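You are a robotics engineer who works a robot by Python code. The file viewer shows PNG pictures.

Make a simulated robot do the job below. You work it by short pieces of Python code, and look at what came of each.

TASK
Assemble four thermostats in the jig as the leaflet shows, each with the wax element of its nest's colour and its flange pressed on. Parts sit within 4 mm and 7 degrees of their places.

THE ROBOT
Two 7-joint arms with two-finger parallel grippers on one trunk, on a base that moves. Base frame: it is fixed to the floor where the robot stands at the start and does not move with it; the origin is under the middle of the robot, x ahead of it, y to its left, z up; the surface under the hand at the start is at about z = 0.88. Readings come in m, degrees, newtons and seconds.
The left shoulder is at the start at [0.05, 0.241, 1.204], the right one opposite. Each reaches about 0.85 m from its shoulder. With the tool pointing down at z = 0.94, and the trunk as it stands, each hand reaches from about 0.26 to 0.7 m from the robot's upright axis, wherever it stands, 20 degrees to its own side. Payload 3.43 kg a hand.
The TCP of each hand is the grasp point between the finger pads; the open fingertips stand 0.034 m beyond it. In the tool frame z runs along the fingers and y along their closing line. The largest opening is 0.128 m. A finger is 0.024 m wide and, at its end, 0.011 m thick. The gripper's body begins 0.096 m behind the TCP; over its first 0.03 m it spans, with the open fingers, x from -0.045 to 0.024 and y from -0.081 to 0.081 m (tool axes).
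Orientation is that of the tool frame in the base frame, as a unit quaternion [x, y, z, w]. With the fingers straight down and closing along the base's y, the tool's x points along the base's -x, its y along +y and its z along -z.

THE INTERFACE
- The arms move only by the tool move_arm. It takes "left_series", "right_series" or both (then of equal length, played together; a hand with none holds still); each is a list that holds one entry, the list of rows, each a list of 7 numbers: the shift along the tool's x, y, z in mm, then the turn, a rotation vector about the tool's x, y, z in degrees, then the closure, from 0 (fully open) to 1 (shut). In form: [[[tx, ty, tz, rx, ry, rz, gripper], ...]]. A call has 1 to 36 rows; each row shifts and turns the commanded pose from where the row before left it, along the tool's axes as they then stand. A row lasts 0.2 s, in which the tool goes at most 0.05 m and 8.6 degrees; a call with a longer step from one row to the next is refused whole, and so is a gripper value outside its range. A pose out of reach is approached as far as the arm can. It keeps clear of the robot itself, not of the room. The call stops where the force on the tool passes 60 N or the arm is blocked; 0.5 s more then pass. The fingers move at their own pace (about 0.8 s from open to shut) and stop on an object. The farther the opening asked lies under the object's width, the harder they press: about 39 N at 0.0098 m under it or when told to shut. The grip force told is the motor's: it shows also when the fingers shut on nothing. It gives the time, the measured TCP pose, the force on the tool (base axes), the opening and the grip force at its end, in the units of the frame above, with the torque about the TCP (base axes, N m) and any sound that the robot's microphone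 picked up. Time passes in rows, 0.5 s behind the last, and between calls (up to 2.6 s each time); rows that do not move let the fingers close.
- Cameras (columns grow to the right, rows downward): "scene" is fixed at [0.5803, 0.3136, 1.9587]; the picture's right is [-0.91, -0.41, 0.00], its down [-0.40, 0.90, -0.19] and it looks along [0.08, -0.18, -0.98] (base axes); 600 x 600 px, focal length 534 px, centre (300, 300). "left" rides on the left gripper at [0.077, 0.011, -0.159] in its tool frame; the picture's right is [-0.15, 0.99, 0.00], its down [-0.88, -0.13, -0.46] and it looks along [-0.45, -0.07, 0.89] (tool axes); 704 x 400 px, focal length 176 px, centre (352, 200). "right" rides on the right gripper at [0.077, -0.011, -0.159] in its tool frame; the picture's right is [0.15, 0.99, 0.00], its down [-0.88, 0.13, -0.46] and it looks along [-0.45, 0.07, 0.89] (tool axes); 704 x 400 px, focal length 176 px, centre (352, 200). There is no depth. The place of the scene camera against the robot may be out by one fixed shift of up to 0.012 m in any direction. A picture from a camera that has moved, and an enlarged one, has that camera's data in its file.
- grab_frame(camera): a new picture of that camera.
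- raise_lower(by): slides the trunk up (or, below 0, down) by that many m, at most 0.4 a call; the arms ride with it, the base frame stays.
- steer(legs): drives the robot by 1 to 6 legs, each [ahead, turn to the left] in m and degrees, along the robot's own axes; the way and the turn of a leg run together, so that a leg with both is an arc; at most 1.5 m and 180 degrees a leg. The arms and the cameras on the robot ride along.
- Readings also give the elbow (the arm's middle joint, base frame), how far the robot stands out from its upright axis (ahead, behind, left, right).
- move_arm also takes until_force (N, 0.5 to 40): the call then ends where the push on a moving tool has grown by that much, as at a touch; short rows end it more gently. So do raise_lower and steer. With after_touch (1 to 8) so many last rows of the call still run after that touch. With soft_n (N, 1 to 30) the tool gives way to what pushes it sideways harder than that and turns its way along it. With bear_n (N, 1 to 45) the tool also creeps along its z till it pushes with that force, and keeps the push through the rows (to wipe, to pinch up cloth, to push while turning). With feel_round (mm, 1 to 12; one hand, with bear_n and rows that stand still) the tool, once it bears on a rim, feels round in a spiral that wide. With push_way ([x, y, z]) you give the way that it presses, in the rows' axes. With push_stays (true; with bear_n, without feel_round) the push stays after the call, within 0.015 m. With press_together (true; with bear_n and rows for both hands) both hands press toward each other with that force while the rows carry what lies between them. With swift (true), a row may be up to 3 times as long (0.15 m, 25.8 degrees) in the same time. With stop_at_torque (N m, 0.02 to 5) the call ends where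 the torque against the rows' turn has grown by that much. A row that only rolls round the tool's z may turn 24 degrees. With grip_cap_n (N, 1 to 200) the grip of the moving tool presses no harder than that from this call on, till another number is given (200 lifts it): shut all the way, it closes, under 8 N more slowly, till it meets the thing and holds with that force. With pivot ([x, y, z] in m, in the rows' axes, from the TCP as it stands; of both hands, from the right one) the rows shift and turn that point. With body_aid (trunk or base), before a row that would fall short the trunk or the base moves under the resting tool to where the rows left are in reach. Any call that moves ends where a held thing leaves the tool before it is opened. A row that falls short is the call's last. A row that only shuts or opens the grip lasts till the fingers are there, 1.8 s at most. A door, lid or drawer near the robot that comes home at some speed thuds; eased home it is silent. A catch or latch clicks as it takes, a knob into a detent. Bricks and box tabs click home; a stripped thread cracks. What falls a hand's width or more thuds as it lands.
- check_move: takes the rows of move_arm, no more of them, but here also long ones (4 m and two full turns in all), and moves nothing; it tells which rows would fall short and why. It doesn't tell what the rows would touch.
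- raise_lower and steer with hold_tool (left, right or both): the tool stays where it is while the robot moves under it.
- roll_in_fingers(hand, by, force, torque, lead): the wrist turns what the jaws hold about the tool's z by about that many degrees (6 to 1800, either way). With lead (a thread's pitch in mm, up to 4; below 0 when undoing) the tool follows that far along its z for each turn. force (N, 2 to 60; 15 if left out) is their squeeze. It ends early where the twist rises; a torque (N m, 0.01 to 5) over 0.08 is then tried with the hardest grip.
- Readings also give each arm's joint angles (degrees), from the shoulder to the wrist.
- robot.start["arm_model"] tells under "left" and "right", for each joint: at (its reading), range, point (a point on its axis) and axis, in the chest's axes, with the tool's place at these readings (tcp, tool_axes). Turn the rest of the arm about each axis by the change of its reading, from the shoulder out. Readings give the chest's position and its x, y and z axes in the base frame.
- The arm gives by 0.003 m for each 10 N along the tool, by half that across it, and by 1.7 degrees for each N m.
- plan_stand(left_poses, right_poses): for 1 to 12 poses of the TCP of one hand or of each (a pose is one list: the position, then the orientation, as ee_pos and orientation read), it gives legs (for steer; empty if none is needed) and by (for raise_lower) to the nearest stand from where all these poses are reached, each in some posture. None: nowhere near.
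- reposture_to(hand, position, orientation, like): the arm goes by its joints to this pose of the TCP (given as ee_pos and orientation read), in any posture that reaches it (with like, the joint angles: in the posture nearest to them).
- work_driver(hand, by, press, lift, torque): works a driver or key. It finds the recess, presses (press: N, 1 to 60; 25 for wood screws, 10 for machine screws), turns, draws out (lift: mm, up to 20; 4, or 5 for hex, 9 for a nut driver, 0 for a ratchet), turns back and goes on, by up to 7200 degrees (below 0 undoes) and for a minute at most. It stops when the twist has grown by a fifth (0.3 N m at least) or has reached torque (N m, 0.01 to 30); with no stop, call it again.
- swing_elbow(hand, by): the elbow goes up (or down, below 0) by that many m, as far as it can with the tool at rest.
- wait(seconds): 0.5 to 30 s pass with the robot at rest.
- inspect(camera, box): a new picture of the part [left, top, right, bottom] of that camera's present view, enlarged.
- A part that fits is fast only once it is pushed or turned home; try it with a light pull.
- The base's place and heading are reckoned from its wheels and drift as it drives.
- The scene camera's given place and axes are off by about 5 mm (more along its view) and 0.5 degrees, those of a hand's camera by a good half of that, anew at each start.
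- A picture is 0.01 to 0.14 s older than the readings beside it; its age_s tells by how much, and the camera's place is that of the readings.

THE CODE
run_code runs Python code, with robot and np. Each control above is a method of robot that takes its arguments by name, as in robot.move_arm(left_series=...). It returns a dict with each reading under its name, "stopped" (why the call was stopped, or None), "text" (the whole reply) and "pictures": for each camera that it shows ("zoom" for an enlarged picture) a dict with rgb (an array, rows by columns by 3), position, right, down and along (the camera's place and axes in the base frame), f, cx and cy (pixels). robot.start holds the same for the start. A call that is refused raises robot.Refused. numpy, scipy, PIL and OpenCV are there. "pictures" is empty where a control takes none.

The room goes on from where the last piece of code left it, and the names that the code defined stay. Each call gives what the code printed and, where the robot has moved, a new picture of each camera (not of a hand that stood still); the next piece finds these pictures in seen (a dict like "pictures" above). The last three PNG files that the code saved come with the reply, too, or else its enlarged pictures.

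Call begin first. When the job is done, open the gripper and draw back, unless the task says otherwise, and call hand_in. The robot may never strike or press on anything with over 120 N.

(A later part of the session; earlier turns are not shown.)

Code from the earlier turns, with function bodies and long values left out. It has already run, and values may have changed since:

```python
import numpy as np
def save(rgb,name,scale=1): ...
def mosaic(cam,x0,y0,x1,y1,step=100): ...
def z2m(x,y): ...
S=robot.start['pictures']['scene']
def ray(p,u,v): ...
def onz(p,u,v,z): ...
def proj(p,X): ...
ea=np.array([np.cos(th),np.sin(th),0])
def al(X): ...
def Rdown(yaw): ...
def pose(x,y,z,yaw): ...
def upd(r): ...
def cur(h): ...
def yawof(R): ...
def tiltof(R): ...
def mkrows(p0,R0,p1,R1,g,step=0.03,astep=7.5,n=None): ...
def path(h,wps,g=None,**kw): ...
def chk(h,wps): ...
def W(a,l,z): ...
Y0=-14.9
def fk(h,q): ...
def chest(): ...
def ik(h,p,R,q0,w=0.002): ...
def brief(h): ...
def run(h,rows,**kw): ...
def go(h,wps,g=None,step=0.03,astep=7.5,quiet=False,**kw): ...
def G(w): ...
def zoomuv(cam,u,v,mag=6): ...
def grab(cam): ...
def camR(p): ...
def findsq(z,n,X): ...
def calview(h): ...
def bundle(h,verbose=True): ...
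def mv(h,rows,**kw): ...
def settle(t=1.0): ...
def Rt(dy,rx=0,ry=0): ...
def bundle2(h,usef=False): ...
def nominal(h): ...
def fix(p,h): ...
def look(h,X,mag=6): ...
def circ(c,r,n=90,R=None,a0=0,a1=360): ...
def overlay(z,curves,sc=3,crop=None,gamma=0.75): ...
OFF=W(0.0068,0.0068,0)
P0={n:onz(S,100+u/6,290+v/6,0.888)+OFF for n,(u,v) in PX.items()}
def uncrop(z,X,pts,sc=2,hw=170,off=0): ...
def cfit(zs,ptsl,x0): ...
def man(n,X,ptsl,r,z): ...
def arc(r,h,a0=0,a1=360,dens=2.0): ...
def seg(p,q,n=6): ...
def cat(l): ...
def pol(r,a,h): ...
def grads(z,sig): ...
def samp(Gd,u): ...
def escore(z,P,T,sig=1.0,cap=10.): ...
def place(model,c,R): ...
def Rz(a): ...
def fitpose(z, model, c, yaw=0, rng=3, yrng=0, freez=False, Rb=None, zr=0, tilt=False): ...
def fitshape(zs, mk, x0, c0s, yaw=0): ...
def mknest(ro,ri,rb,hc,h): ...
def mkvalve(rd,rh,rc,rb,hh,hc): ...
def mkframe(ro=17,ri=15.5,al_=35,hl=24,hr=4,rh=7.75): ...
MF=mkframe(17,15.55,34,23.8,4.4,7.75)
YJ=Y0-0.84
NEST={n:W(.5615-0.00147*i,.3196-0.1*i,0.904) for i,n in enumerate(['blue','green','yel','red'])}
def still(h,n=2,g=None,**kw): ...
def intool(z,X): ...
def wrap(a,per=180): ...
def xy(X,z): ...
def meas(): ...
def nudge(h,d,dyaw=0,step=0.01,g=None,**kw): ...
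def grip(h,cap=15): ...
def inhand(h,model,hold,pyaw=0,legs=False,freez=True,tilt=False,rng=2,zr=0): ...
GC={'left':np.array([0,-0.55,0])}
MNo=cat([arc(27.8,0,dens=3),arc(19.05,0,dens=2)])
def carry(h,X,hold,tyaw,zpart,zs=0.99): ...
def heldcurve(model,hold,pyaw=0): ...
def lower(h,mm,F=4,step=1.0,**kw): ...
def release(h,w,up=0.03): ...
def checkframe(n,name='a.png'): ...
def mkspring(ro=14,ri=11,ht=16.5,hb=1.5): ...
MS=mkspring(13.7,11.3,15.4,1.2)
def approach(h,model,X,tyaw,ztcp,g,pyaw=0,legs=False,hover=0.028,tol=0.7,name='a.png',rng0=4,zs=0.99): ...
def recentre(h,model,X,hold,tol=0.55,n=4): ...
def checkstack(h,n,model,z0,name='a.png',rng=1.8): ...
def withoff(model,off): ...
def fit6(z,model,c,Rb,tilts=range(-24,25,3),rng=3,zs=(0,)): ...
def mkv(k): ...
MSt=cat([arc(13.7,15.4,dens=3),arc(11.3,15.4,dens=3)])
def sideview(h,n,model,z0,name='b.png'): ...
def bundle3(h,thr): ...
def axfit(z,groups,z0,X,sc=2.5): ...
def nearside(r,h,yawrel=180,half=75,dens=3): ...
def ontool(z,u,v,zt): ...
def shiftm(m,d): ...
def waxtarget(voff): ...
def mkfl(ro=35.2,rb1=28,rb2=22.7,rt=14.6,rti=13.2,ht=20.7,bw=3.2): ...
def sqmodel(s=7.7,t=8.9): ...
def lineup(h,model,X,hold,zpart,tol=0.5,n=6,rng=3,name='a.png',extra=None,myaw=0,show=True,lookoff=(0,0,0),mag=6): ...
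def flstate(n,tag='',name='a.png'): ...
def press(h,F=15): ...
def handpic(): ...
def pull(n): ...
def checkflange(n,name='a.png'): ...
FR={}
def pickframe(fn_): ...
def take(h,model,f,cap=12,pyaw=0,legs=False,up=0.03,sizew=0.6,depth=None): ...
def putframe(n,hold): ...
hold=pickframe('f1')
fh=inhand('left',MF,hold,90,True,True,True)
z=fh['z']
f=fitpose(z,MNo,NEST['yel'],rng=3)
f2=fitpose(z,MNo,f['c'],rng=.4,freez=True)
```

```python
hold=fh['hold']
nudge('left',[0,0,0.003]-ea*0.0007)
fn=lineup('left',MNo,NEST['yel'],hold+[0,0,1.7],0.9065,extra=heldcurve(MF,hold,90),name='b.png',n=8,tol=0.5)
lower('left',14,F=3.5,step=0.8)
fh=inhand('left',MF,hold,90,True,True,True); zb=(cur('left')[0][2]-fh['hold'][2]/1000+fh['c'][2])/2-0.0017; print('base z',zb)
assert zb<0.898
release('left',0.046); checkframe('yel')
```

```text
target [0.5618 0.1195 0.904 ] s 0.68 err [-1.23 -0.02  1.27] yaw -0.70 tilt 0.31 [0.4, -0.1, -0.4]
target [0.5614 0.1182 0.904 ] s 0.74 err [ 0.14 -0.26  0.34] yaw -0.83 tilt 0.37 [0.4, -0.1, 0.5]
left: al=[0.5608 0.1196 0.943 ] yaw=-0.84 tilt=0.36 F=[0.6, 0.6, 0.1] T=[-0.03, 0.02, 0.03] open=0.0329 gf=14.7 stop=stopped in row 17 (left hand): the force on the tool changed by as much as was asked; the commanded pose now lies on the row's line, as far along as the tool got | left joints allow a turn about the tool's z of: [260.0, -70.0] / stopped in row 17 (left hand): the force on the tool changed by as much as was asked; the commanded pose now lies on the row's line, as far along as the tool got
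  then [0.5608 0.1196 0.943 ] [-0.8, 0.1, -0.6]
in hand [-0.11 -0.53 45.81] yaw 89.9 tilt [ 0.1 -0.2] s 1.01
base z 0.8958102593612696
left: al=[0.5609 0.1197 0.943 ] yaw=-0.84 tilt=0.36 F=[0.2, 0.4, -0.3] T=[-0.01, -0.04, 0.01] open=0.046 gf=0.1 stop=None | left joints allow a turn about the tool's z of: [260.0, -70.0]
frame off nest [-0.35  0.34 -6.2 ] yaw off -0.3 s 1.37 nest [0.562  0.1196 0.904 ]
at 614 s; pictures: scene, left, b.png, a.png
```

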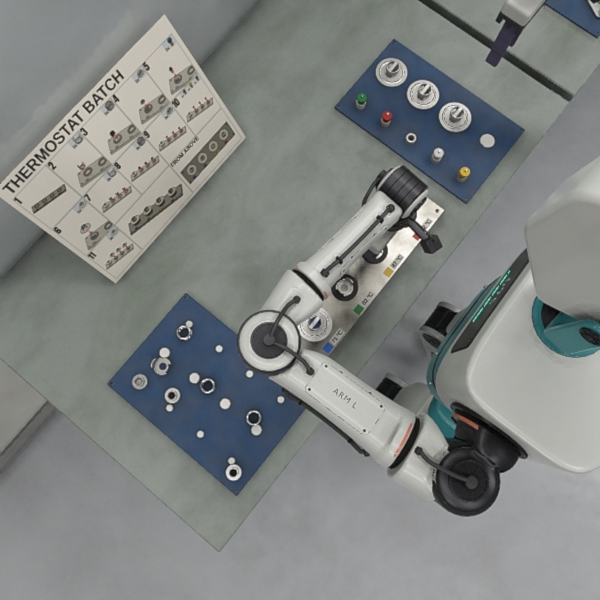

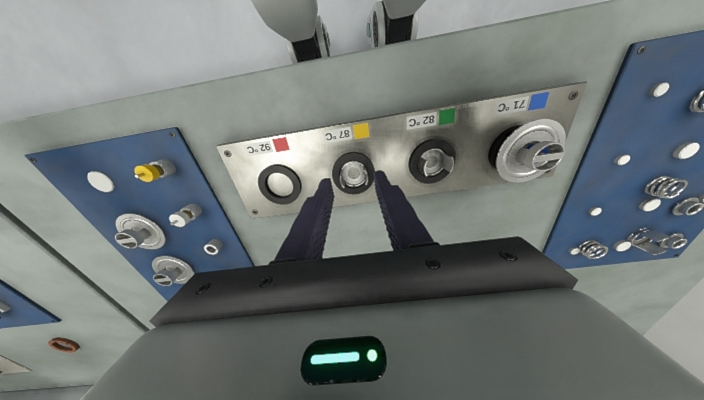

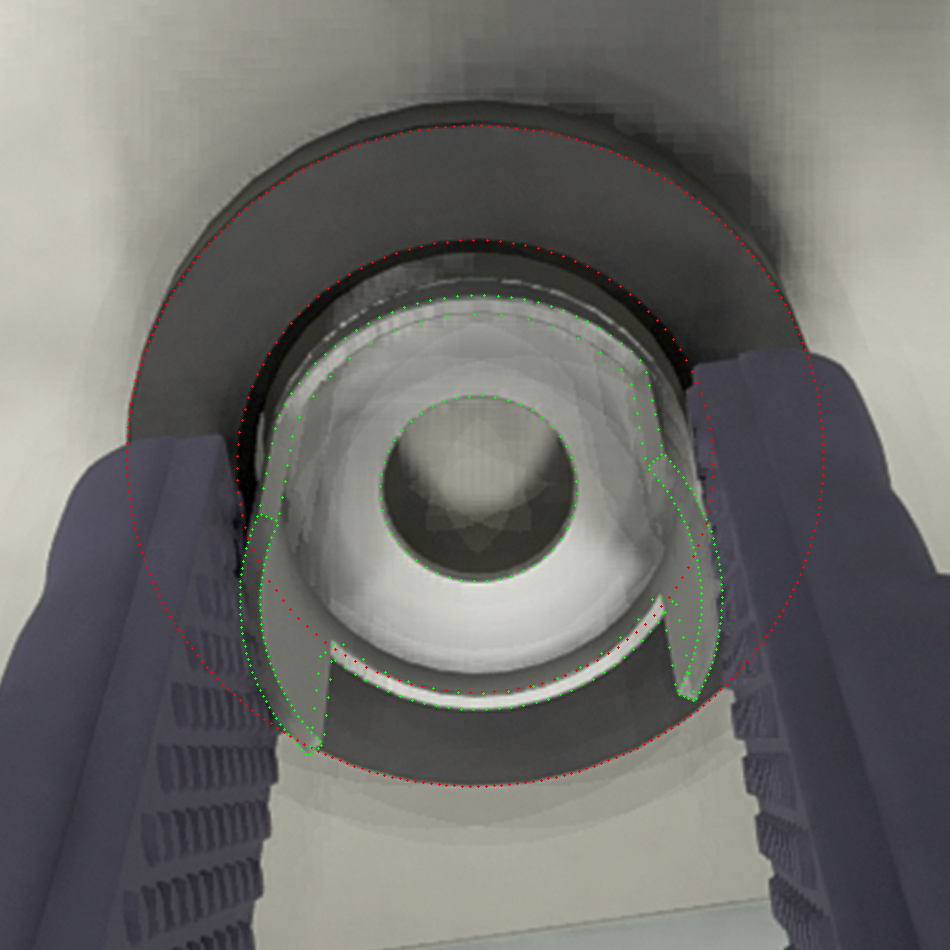

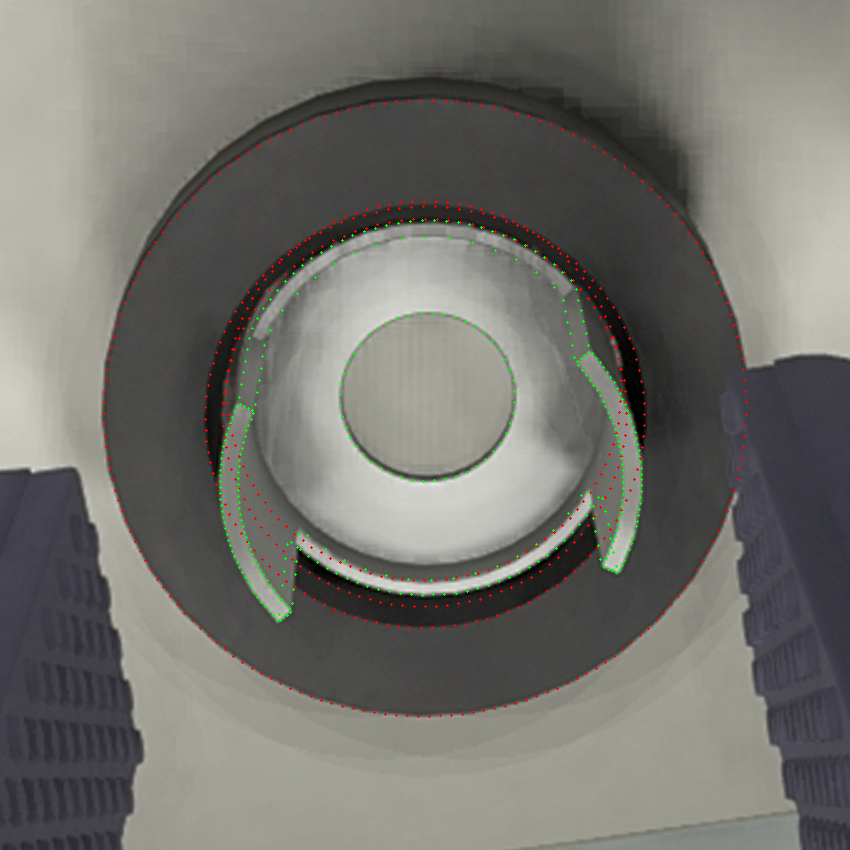

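```python
def rehold(h,model,hold,pyaw=0,legs=False):
    fh=inhand(h,model,hold,pyaw,legs,False)
    if np.linalg.norm(fh['hold']-hold)>0.35:
        print('moved in the fingers?'); fh=inhand(h,model,fh['hold'],pyaw,legs,True,True); assert np.abs(fh['tilt']).max()<3
    return fh
def pickframe(fn_):
    f=FR[fn_]; ty=Y0+wrap(f['yaw']-90-Y0)
    f=approach('left',MF,f['c'],ty,0.932,G(0.048),pyaw=ty+90,legs=True,zs=1.02,hover=0.03,name='c.png'); assert f is not None and f['s']>0.7
    return take('left',MF,f,cap=25,pyaw=90,legs=True)
def putframe(n,hold):
    carry('left',NEST[n],hold+[0,0,1.7],YJ+.3,0.912,zs=1.02)
    fh=rehold('left',MF,hold,90,True); hold=fh['hold']; assert abs(fh['yaw']-90)<2.5
    fn=lineup('left',MNo,NEST[n],hold+[0,0,1.7],0.907,extra=heldcurve(MF,hold,90),name='b.png',n=8,tol=0.55); assert np.linalg.norm(fn['e'][:2])<0.0012
    lower('left',15,F=3.5,step=0.8)
    fh=inhand('left',MF,hold,90,True,False,True); zb=(cur('left')[0][2]-hold[2]/1000+fh['c'][2])/2-0.0017; print('base z',zb)
    assert zb<0.898
    release('left',0.046); checkframe(n)
hold=pickframe('f3'); putframe('red',hold)
```

```text
part [0.7513 0.571  0.8878] yaw 16.3 s 1.60 err [ 0.22  1.51 -0.4 ] eyaw 0.1 tilt 0.10
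part [0.7514 0.571  0.8878] yaw 16.3 s 1.60 err [ 0.2   1.56 -0.4 ] eyaw 0.2 tilt 0.10
part [0.7494 0.5704 0.8878] yaw 16.5 s 1.68 err [0.   0.45 0.75] eyaw 0.3 tilt 0.13
part [0.7506 0.5708 0.8878] yaw 16.3 s 1.64 err [-0.16  1.22  0.67] eyaw 0.2 tilt 0.12
part [0.7507 0.571  0.8878] yaw 16.3 s 1.67 err [-0.29 -0.25  0.63] eyaw 0.1 tilt 0.11
left: al=[0.751  0.5722 0.9322] yaw=-73.97 tilt=0.11 F=[0.8, -0.4, 0.7] T=[0.0, 0.01, 0.0] open=0.0325 gf=22.7 stop=None | left joints allow a turn about the tool's z of: [110.0, -220.0]
left: al=[0.7502 0.5722 0.9625] yaw=-73.97 tilt=0.11 F=[0.0, 0.7, -0.2] T=[-0.01, 0.01, 0.01] open=0.0325 gf=23.2 stop=None
in hand [-0.24 -0.52 43.79] yaw 89.8 tilt [0.1 0.2] s 1.29
depth cam 43.57 tcp 44.40 size 43.79
in hand [-0.29 -0.55 43.87] yaw 90.0 tilt [0. 0.] s 1.29
in hand [-0.31 -0.59 43.87] yaw 90.0 tilt [0. 0.] s 0.90
target [0.561 0.019 0.904] s 0.60 err [ 0.34  0.98 -5.05] yaw -0.90 tilt 0.19 [0.1, -0.7, -0.1]
target [0.5605 0.0196 0.904 ] s 0.66 err [-0.64 -0.39 -0.98] yaw -0.80 tilt 0.24 [0.1, -0.2, 0.0]
target [0.5603 0.0181 0.904 ] s 0.64 err [ 0.36  0.2  -0.36] yaw -0.81 tilt 0.22 [-0.8, 1.2, -0.4]
left: al=[0.561  0.0199 0.9425] yaw=-0.84 tilt=0.16 F=[0.4, -0.2, 0.5] T=[-0.02, -0.04, -0.02] open=0.0325 gf=23.2 stop=stopped in row 18 (left hand): the force on the tool changed by as much as was asked; the commanded pose now lies on the row's line, as far along as the tool got | left joints allow a turn about the tool's z of: [260.0, -80.0] / stopped in row 18 (left hand): the force on the tool changed by as much as was asked; the commanded pose now lies on the row's line, as far along as the tool got
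  then [0.5611 0.0198 0.9425] [-0.4, 0.4, -0.2]
in hand [-0.31 -0.47 43.87] yaw 89.9 tilt [0.3 0.1] s 0.98
base z 0.8961736669110977
left: al=[0.5611 0.0198 0.9425] yaw=-0.84 tilt=0.16 F=[-0.3, 0.4, -0.2] T=[-0.02, 0.02, 0.03] open=0.0467 gf=0.1 stop=None | left joints allow a turn about the tool's z of: [260.0, -80.0]
frame off nest [-0.   -0.44 -6.2 ] yaw off 0.1 s 1.38 nest [0.56   0.0184 0.904 ]
at 655 s; pictures: scene, left, c.png, b.png, a.png
```

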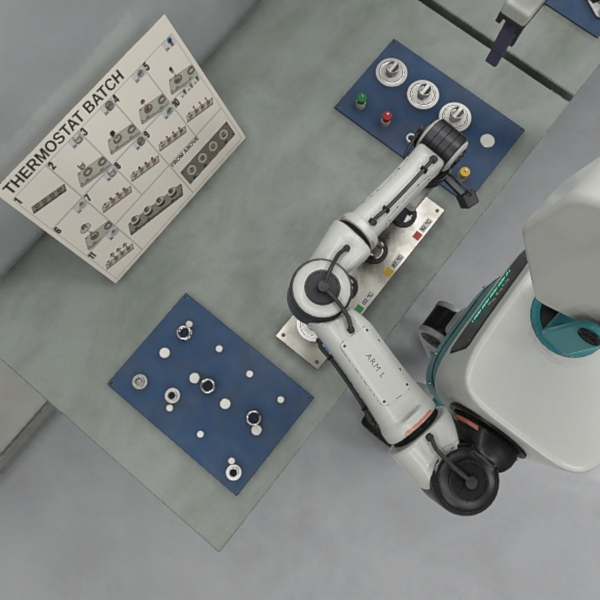

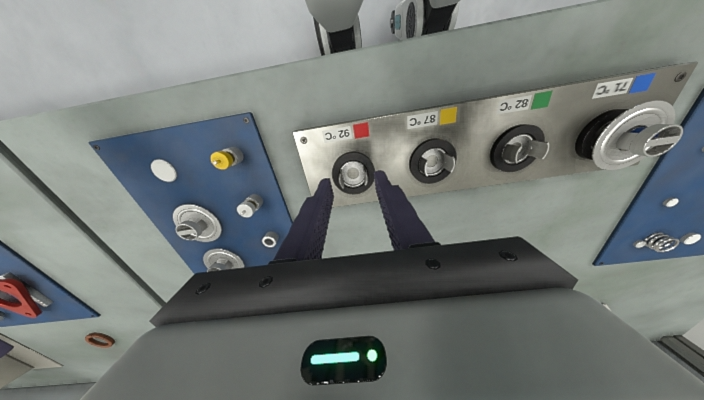

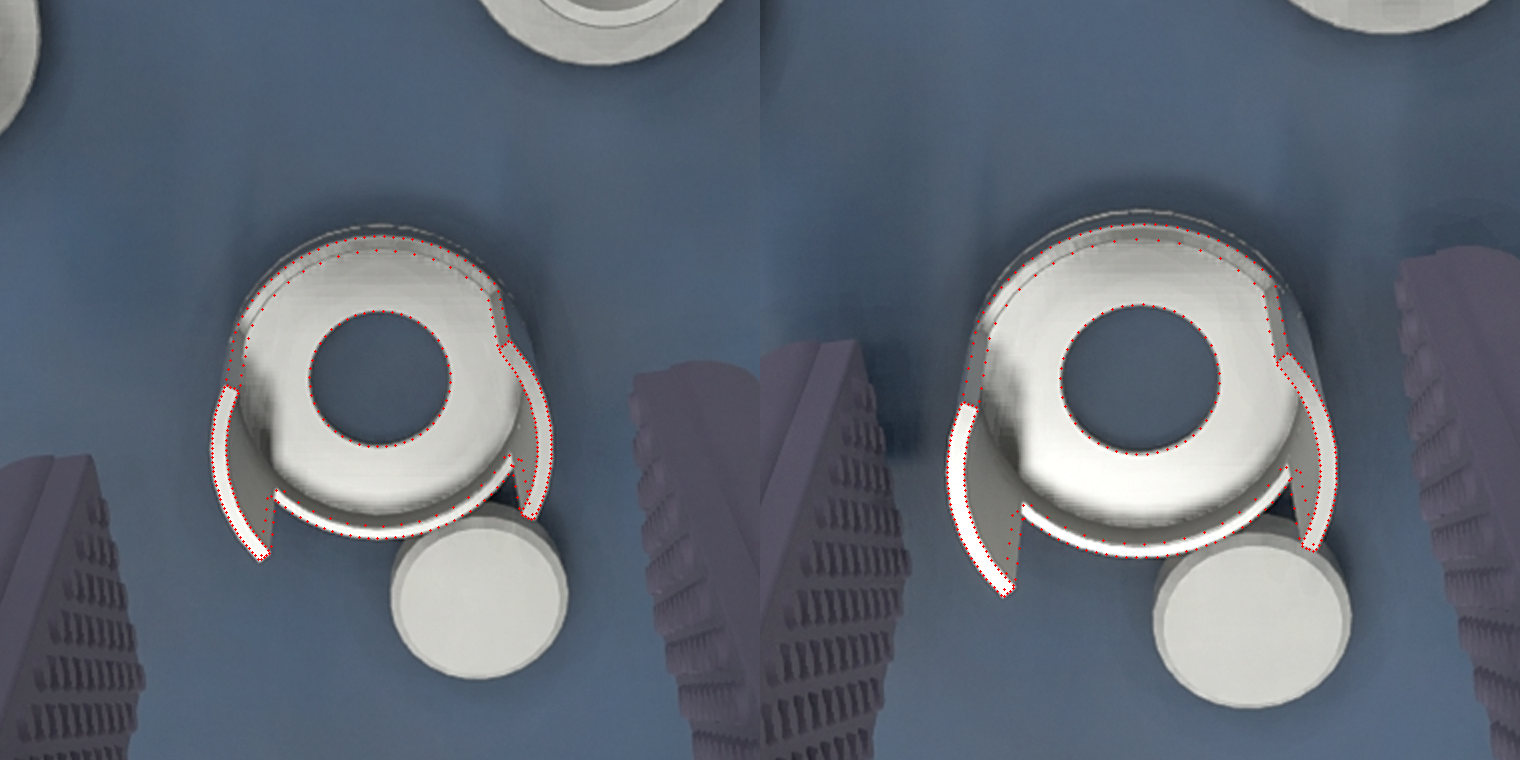

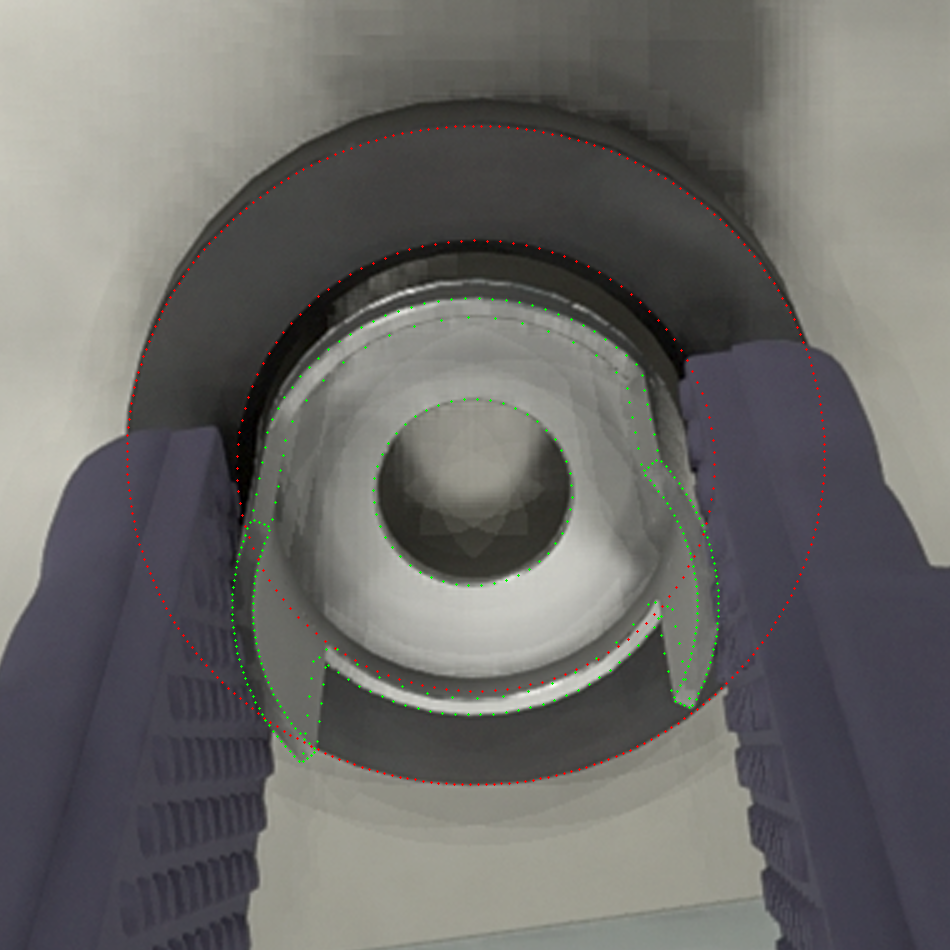

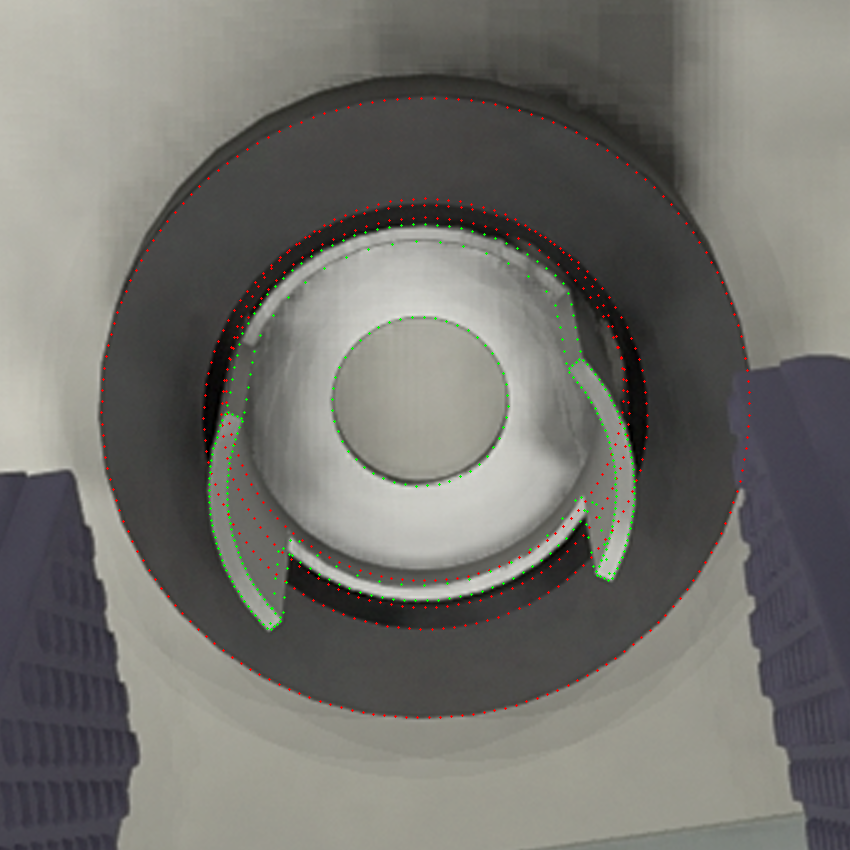

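```python
FO=dict(green=W(-.00014,.00047,0),yel=W(-.00035,.00034,0),red=W(0,-.00044,0)); SO={}
def dospring(sn,n):
    f=approach('left',MS,xy(P0[sn],.886)+W(.001,0,0),YJ-90,0.929,G(0.042),zs=1.02,name='c.png'); assert f is not None and f['s']>0.7
    hold=take('left',MS,f,cap=18,sizew=0.15)
    off=FO[n]; M=withoff(MNo,off)
    carry('left',NEST[n]+off,hold,YJ+.3-90,0.929,zs=1.02)
    hold=rehold('left',MS,hold)['hold']
    fn=lineup('left',M,NEST[n]+off,hold,0.925,extra=heldcurve(MS,hold),n=8,name='b.png'); assert np.linalg.norm(fn['e'][:2])<0.001
    lower('left',19,F=2.5)
    hold=rehold('left',MS,hold)['hold']
    zp=(cur('left')[0]+cur('left')[1].apply(hold/1000))[2]; print(zp); assert zp<0.909
    fn=lineup('left',M,NEST[n]+off,hold,0.905,tol=0.6,n=5,extra=heldcurve(MS,hold),name='b.png')
    lower('left',11,F=2.5,step=0.7)
    fh=inhand('left',MS,hold,freez=False); z=fh['z']; f=fitpose(z,MNo,NEST[n],rng=3); zb=(cur('left')[0][2]-hold[2]/1000+fh['c'][2])/2
    print('base z',zb,al(fh['c']-f['c']-off)*1000); assert zb<0.8995
    release('left',0.040,up=0.026)
    SO[n],FO[n]=checkstack('left',n,MSt,0.8978)
    for k in (SO,FO): k[n][2]=0
dospring('s4','green')
```

```text
part [0.5421 0.5338 0.886 ] yaw 14.9 s 1.09 err [0.79 0.29 2.  ] eyaw -0.4 tilt 0.06
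part [0.543  0.5333 0.886 ] yaw 14.9 s 1.01 err [-0.61 -0.66 -0.14] eyaw -0.3 tilt 0.03
part [0.543  0.5334 0.886 ] yaw 14.9 s 1.01 err [-0.6  -0.72 -0.24] eyaw -0.3 tilt 0.04
part [0.5424 0.5324 0.886 ] yaw 14.9 s 1.00 err [ 0.17 -0.36 -0.7 ] eyaw -0.5 tilt 0.09
left: al=[0.5419 0.5339 0.9293] yaw=-90.37 tilt=0.11 F=[-0.1, -0.8, -0.7] T=[0.01, 0.01, -0.02] open=0.0265 gf=15.2 stop=None | left joints allow a turn about the tool's z of: [120.0, -220.0]
left: al=[0.5427 0.5361 0.9586] yaw=-90.37 tilt=0.11 F=[0.0, -0.9, 0.5] T=[0.0, -0.01, 0.0] open=0.0265 gf=15.0 stop=None
in hand [ 0.12 -0.8  43.18] yaw 0.0 tilt [-0.4  1.5] s 0.81
depth cam 43.70 tcp 43.30 size 43.18
in hand [-0.45 -0.8  43.45] yaw 0.0 tilt [0. 0.] s 0.77
left: al=[0.5469 0.4794 1.0213] yaw=-90.47 tilt=0.77 F=[0.4, -0.6, 0.2] T=[-0.01, -0.03, -0.02] open=0.0056 gf=0.1 stop=stopped in row 7 (left hand): the held thing left the tool; the commanded pose is now the measured one | left joints allow a turn about the tool's z of: [130.0, -210.0] / stopped in row 7 (left hand): the held thing left the tool; the commanded pose is now the measured one
in hand [ 0.43 -2.76 43.45] yaw 0.0 tilt [0. 0.] s 0.18
moved in the fingers?
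in hand [ 3.09 -0.53 42.01] yaw 0.0 tilt [-0.8  1.7] s 0.23
target [0.563  0.2198 0.904 ] s 0.95 err [-1.67 -3.71 -5.48] yaw -90.36 tilt 0.10 [-0.6, 0.1, -0.6]
target [0.5615 0.2192 0.904 ] s 0.89 err [ 0.37 -0.78 -1.38] yaw -90.45 tilt 0.14 [0.1, -0.3, -0.5]
target [0.5617 0.2208 0.904 ] s 0.89 err [ 0.54  0.69 -0.05] yaw -90.52 tilt 0.02 [0.4, -0.7, 0.4]
target [0.5616 0.2208 0.904 ] s 0.96 err [ 0.13  0.38 -0.05] yaw -90.52 tilt 0.02 [-0.1, -0.8, 0.5]
left: al=[0.5625 0.2168 0.9563] yaw=-90.47 tilt=0.00 F=[-1.0, -0.9, 1.2] T=[-0.01, 0.0, 0.0] open=0.0001 gf=13.0 stop=stopped in row 14 (left hand): the force on the tool changed by as much as was asked; the commanded pose now lies on the row's line, as far along as the tool got | left joints allow a turn about the tool's z of: [170.0, -170.0] / stopped in row 14 (left hand): the force on the tool changed by as much as was asked; the commanded pose now lies on the row's line, as far along as the tool got
  then [0.5625 0.2167 0.9563] [-1.4, 0.7, 0.5]
in hand [ 4.6  -1.88 42.01] yaw 0.0 tilt [0. 0.] s 0.23
moved in the fingers?
in hand [ 6.86 -0.53 37.68] yaw 0.0 tilt [-0.6 -1.7] s 0.31
0.9186199726884325
Traceback (most recent call last):
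  File "code67", line 20, in <module>
    dospring('s4','green')
    ~~~~~~~~^^^^^^^^^^^^^^
  File "code67", line 12, in dospring
    zp=(cur('left')[0]+cur('left')[1].apply(hold/1000))[2]; print(zp); assert zp<0.909
                                                                              ^^^^^^^^
AssertionError
at 692 s; pictures: scene, left, c.png, b.png
```

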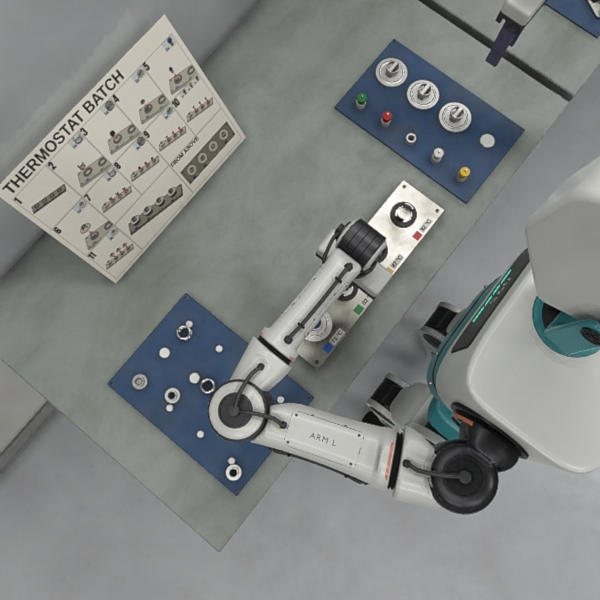

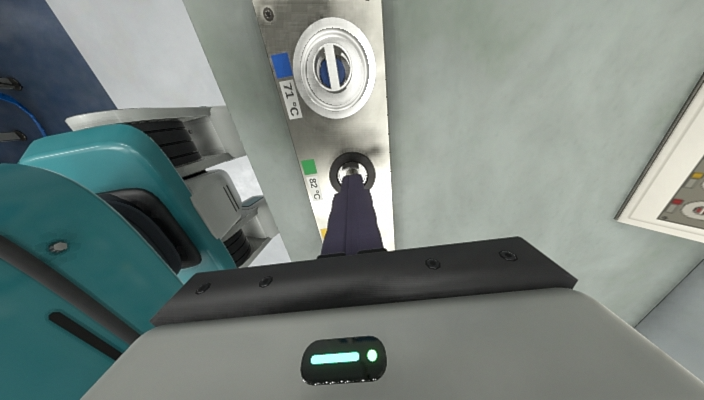

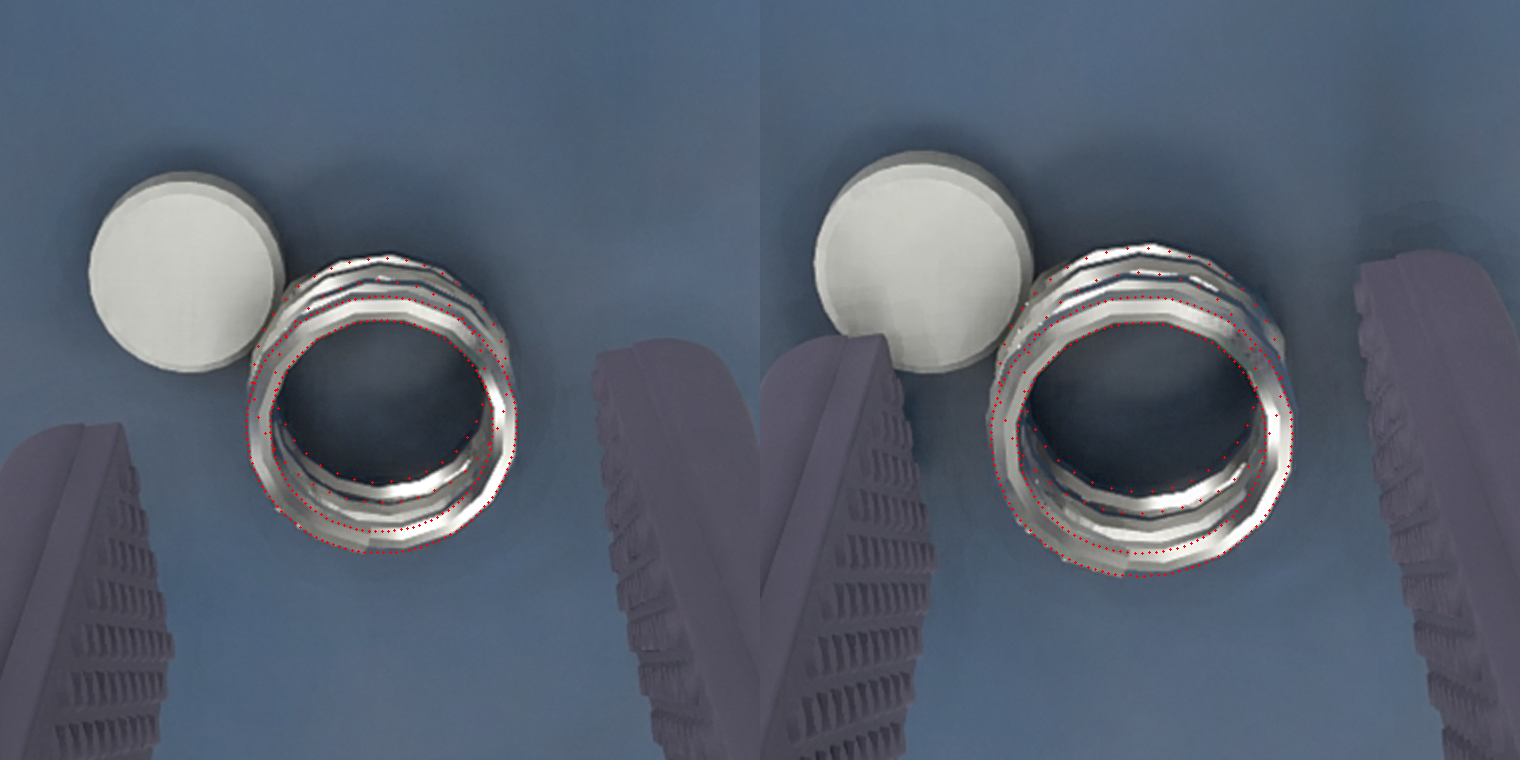

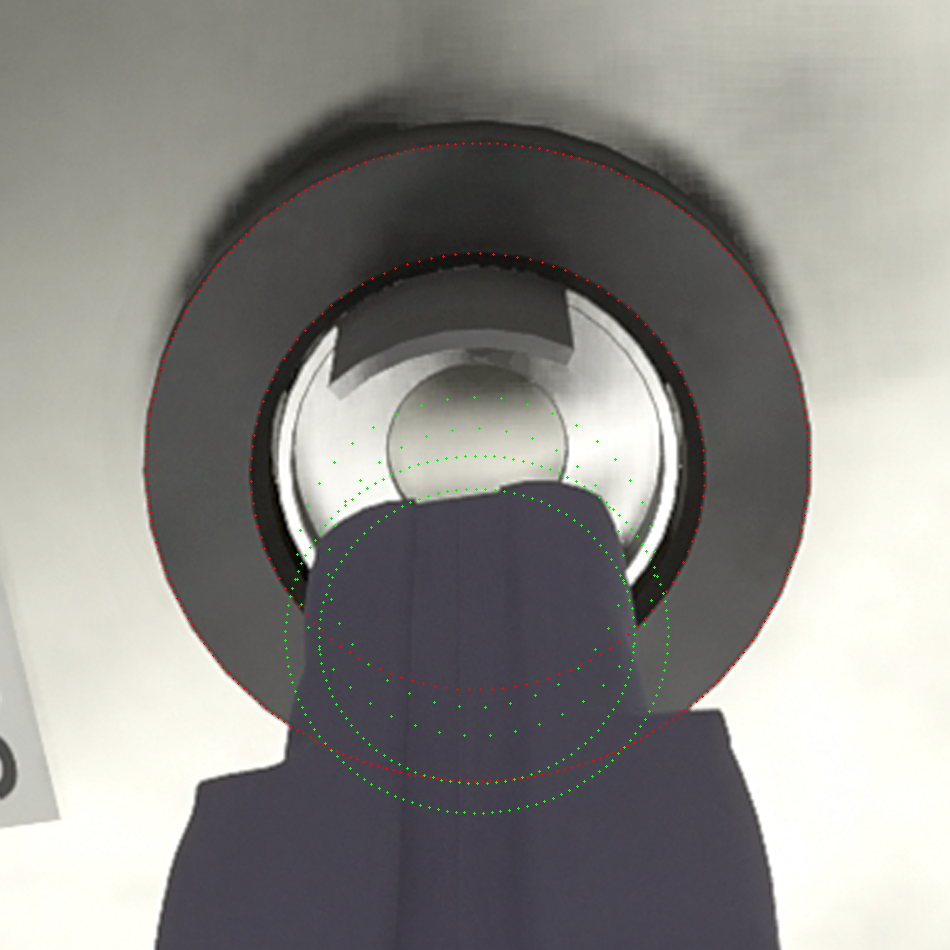

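```python
nudge('left',[0,0,0.02],step=0.004); go('left',[(xy(cur('left')[0],1.04),YJ-90)],g=0.0)
go('left',[(W(.60,.40,1.08),YJ)]); settle()
p=grab('left'); save(p['rgb'],'a.png',2.5)
go('left',[(W(.45,.72,1.10),YJ)]); settle()
A=mosaic('scene',100,270,400,570); save(A,'b.png')
```

```text
left: al=[0.5616 0.2155 1.0403] yaw=-91.04 tilt=0.26 F=[-0.5, 0.4, 0.1] T=[0.03, 0.03, -0.04] open=0.1235 gf=2.9 stop=None | left joints allow a turn about the tool's z of: [170.0, -170.0]
left: al=[0.6014 0.4033 1.0802] yaw=-0.39 tilt=0.16 F=[0.5, 0.1, 0.7] T=[-0.01, 0.01, 0.01] open=0.1282 gf=0.1 stop=None | left joints allow a turn about the tool's z of: [230.0, -110.0]
left: al=[0.4499 0.7206 1.0987] yaw=-0.61 tilt=0.11 F=[-0.5, -0.1, -0.4] T=[-0.03, -0.02, 0.0] open=0.1282 gf=0.0 stop=None | left joints allow a turn about the tool's z of: [170.0, -170.0]
at 703 s; pictures: scene, left, a.png, b.png
```

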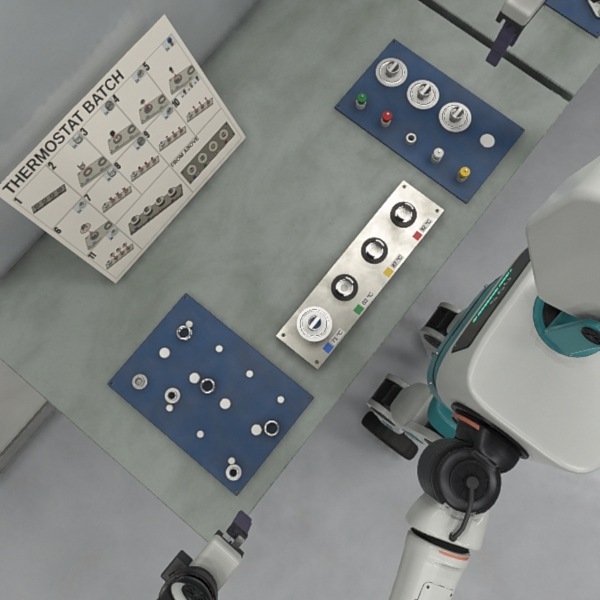

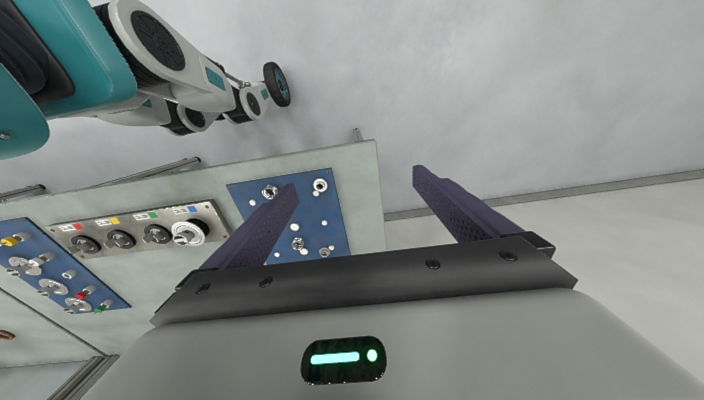

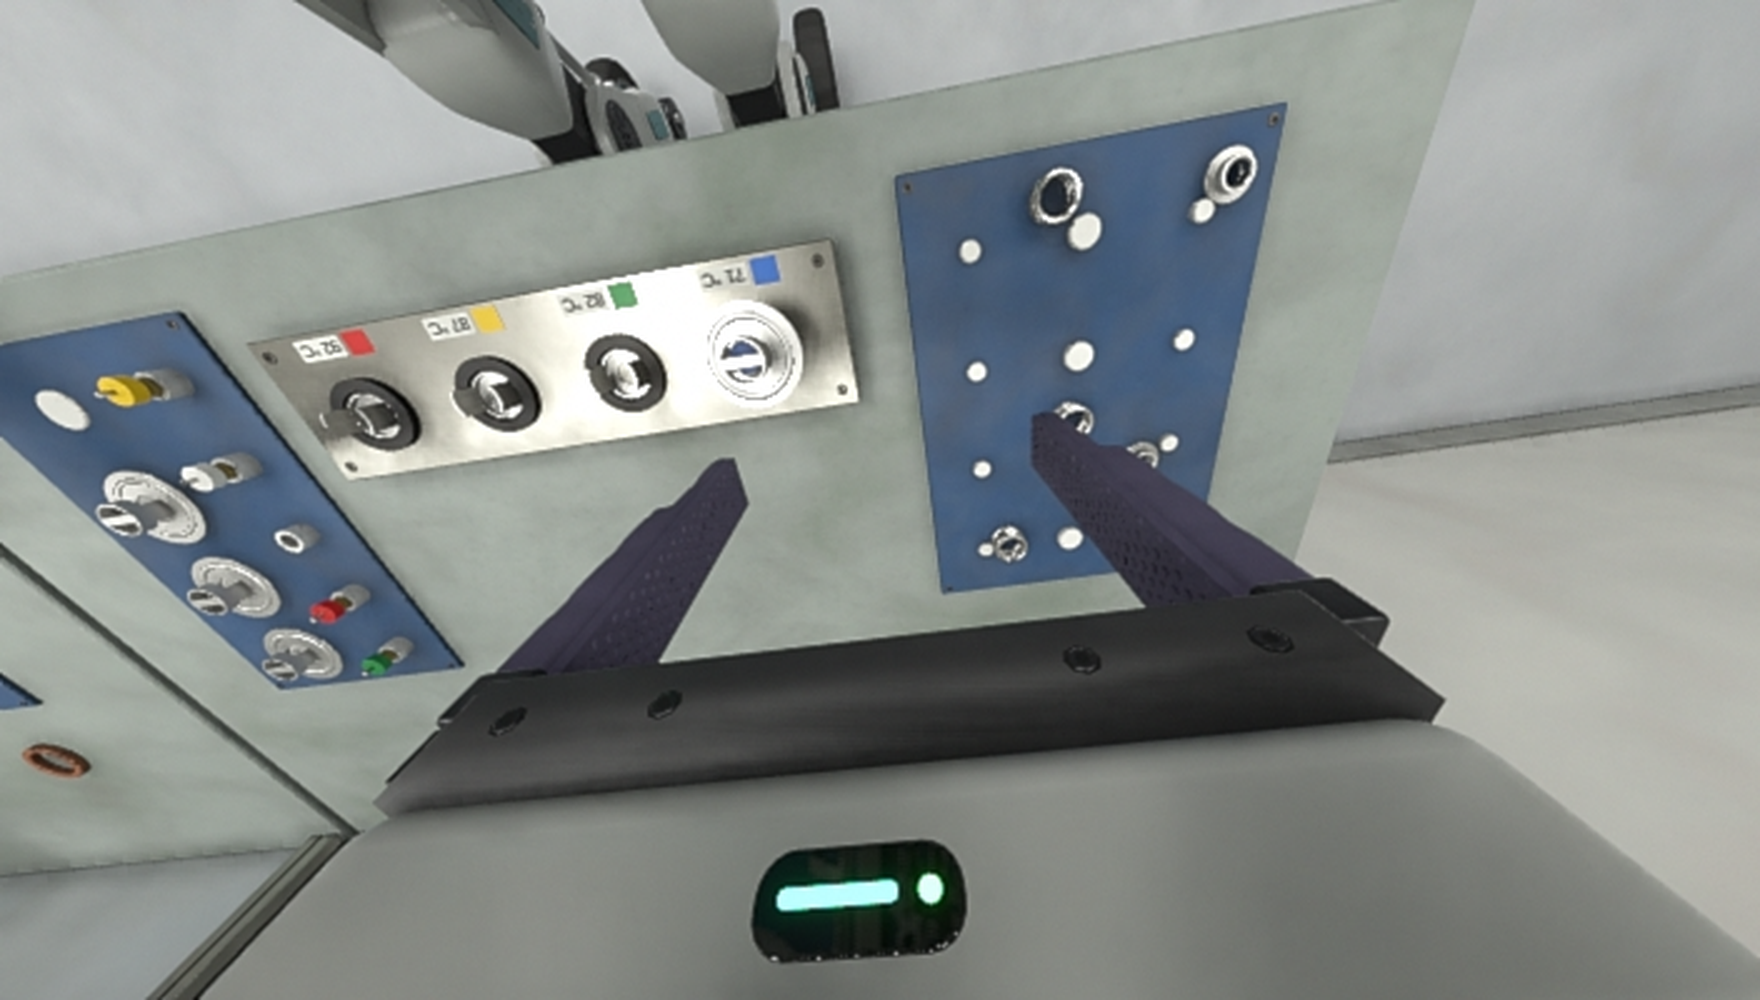

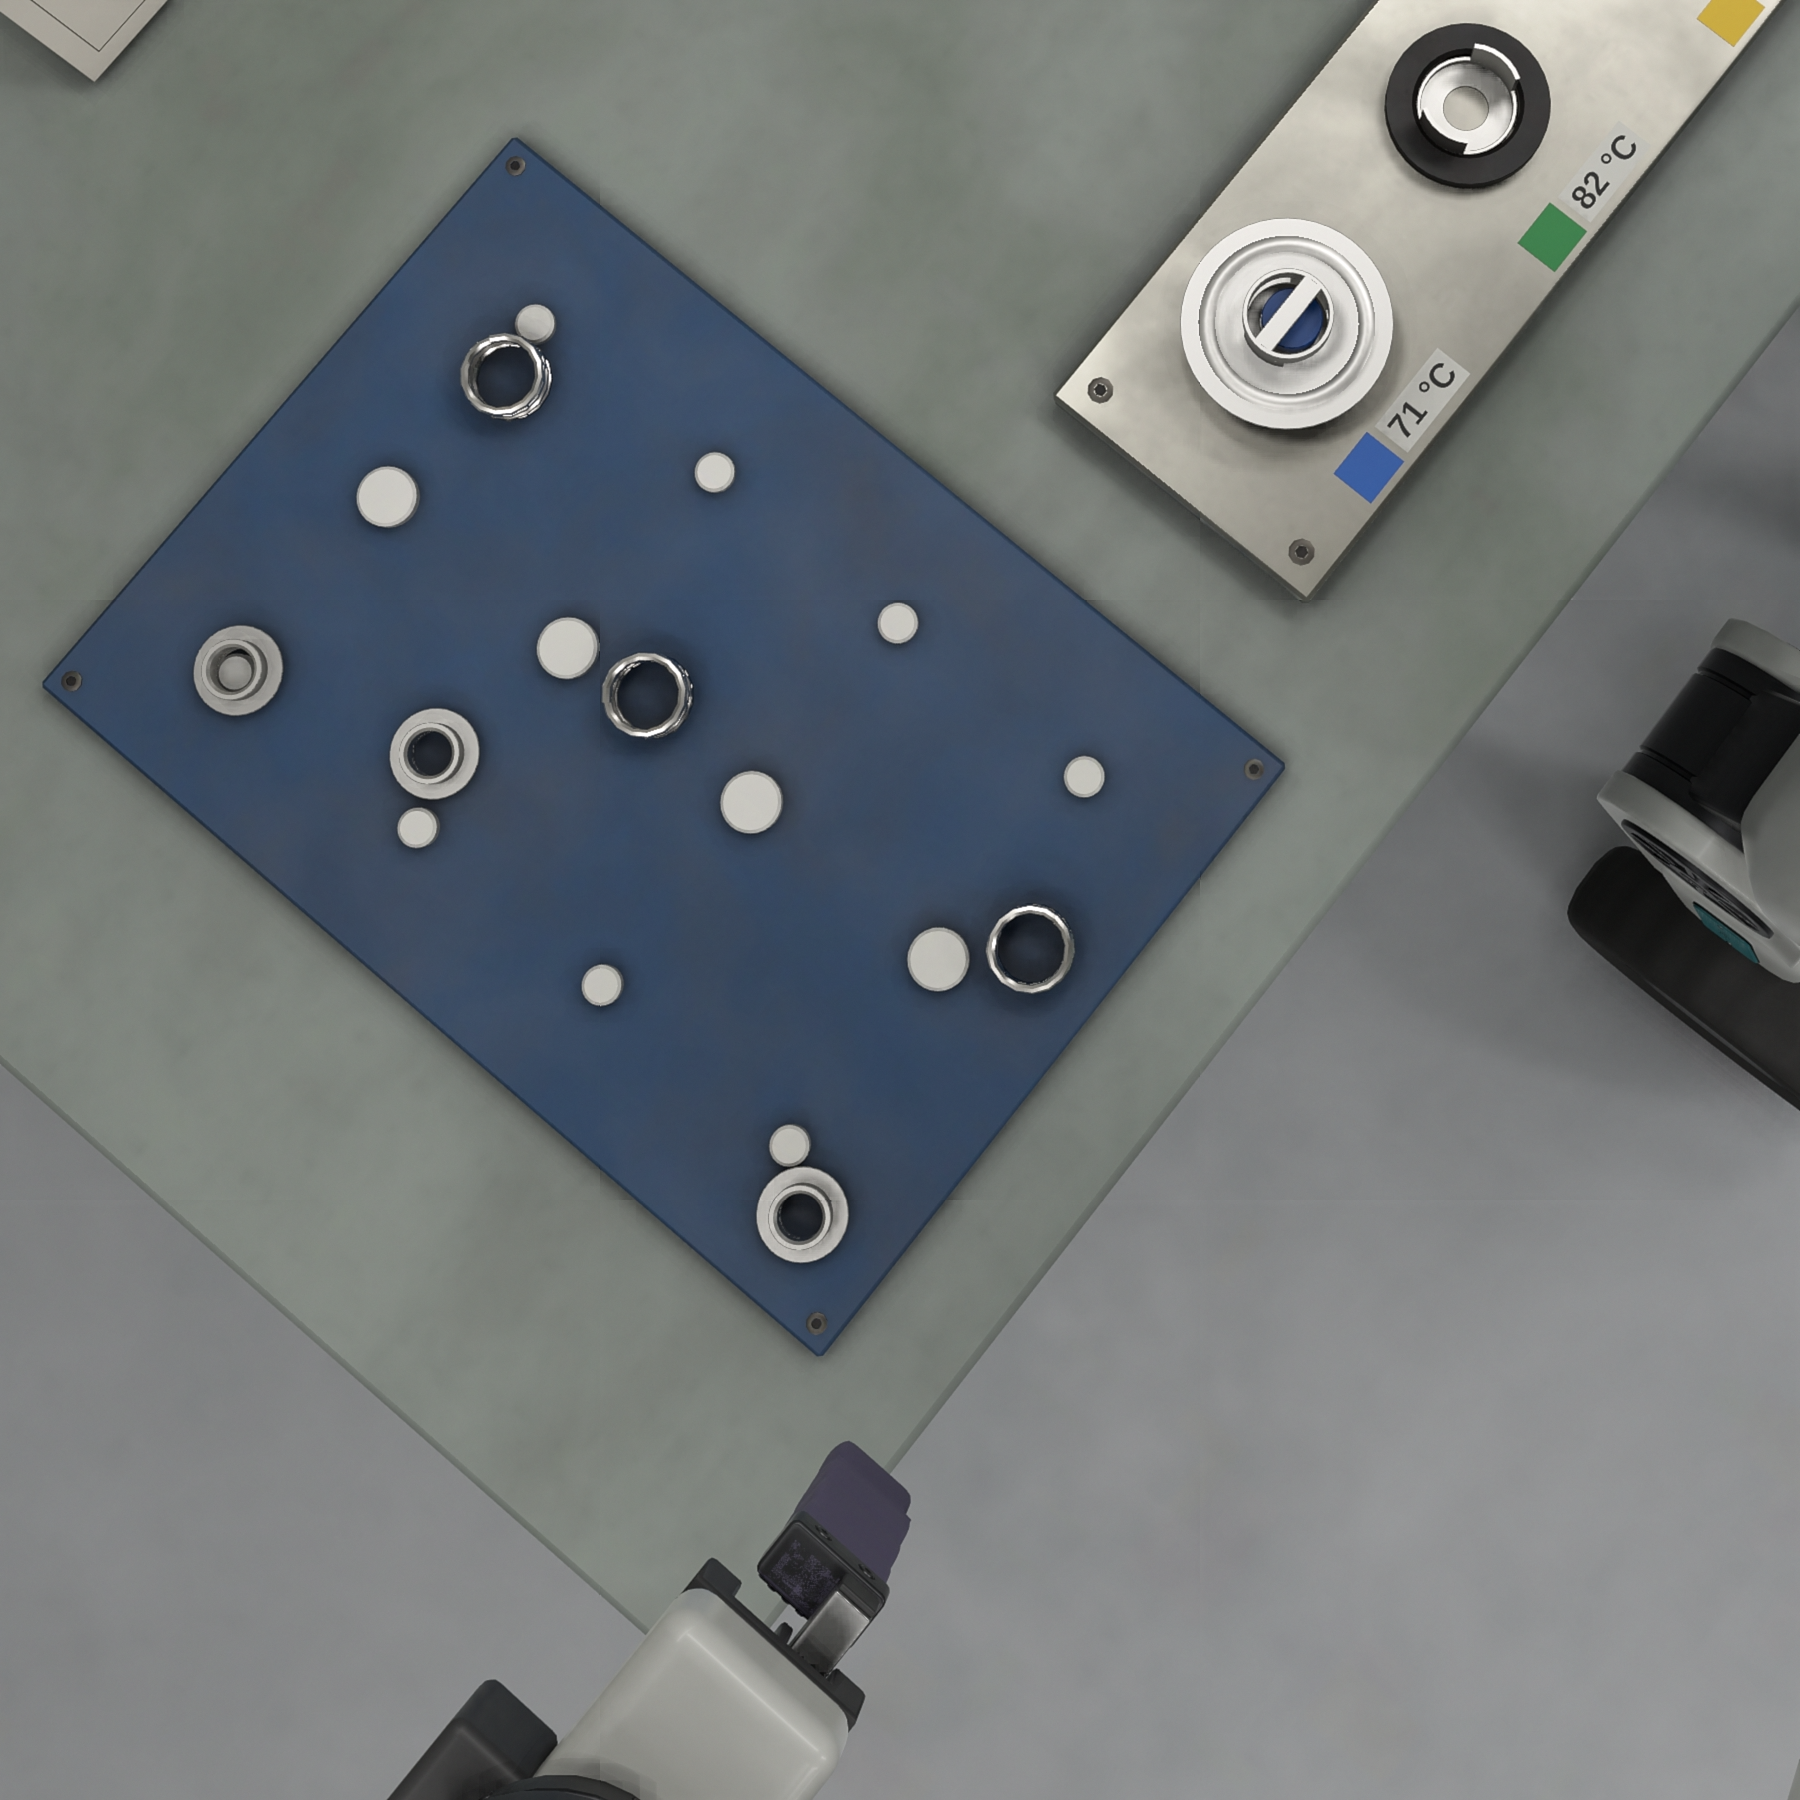

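```python
_run=run
def run(h,rows,**kw):
    r=_run(h,rows,**kw)
    if r['stopped'] and 'changed by as much as was asked' not in r['stopped']:
        print(brief(h)); raise RuntimeError(r['stopped'])
    return r
P0['s4']=onz(S,100+1031/6,270+948/6,0.895)+OFF; print(al(P0['s4']))
ims=[]
go('left',[(W(.55,.66,1.05),YJ)],quiet=True)
for n in ('s4','s2'):
    X=xy(P0[n],.894); row=[]
    for (da,dl,dy) in ((0.03,-0.16,0),(0.03,0.16,0),(0.07,0,0)):
        go('left',[(xy(X,1.0)+W(da,dl,0),YJ+dy)],quiet=True); settle(0.5)
        z=look('left',X); row.append(overlay(z,[],3,(X,105)))
    ims.append(np.hstack(row))
save(np.vstack(ims),'a.png')
```

```text
[0.5019 0.5276 0.895 ]
at 720 s; pictures: scene, left, a.png
```

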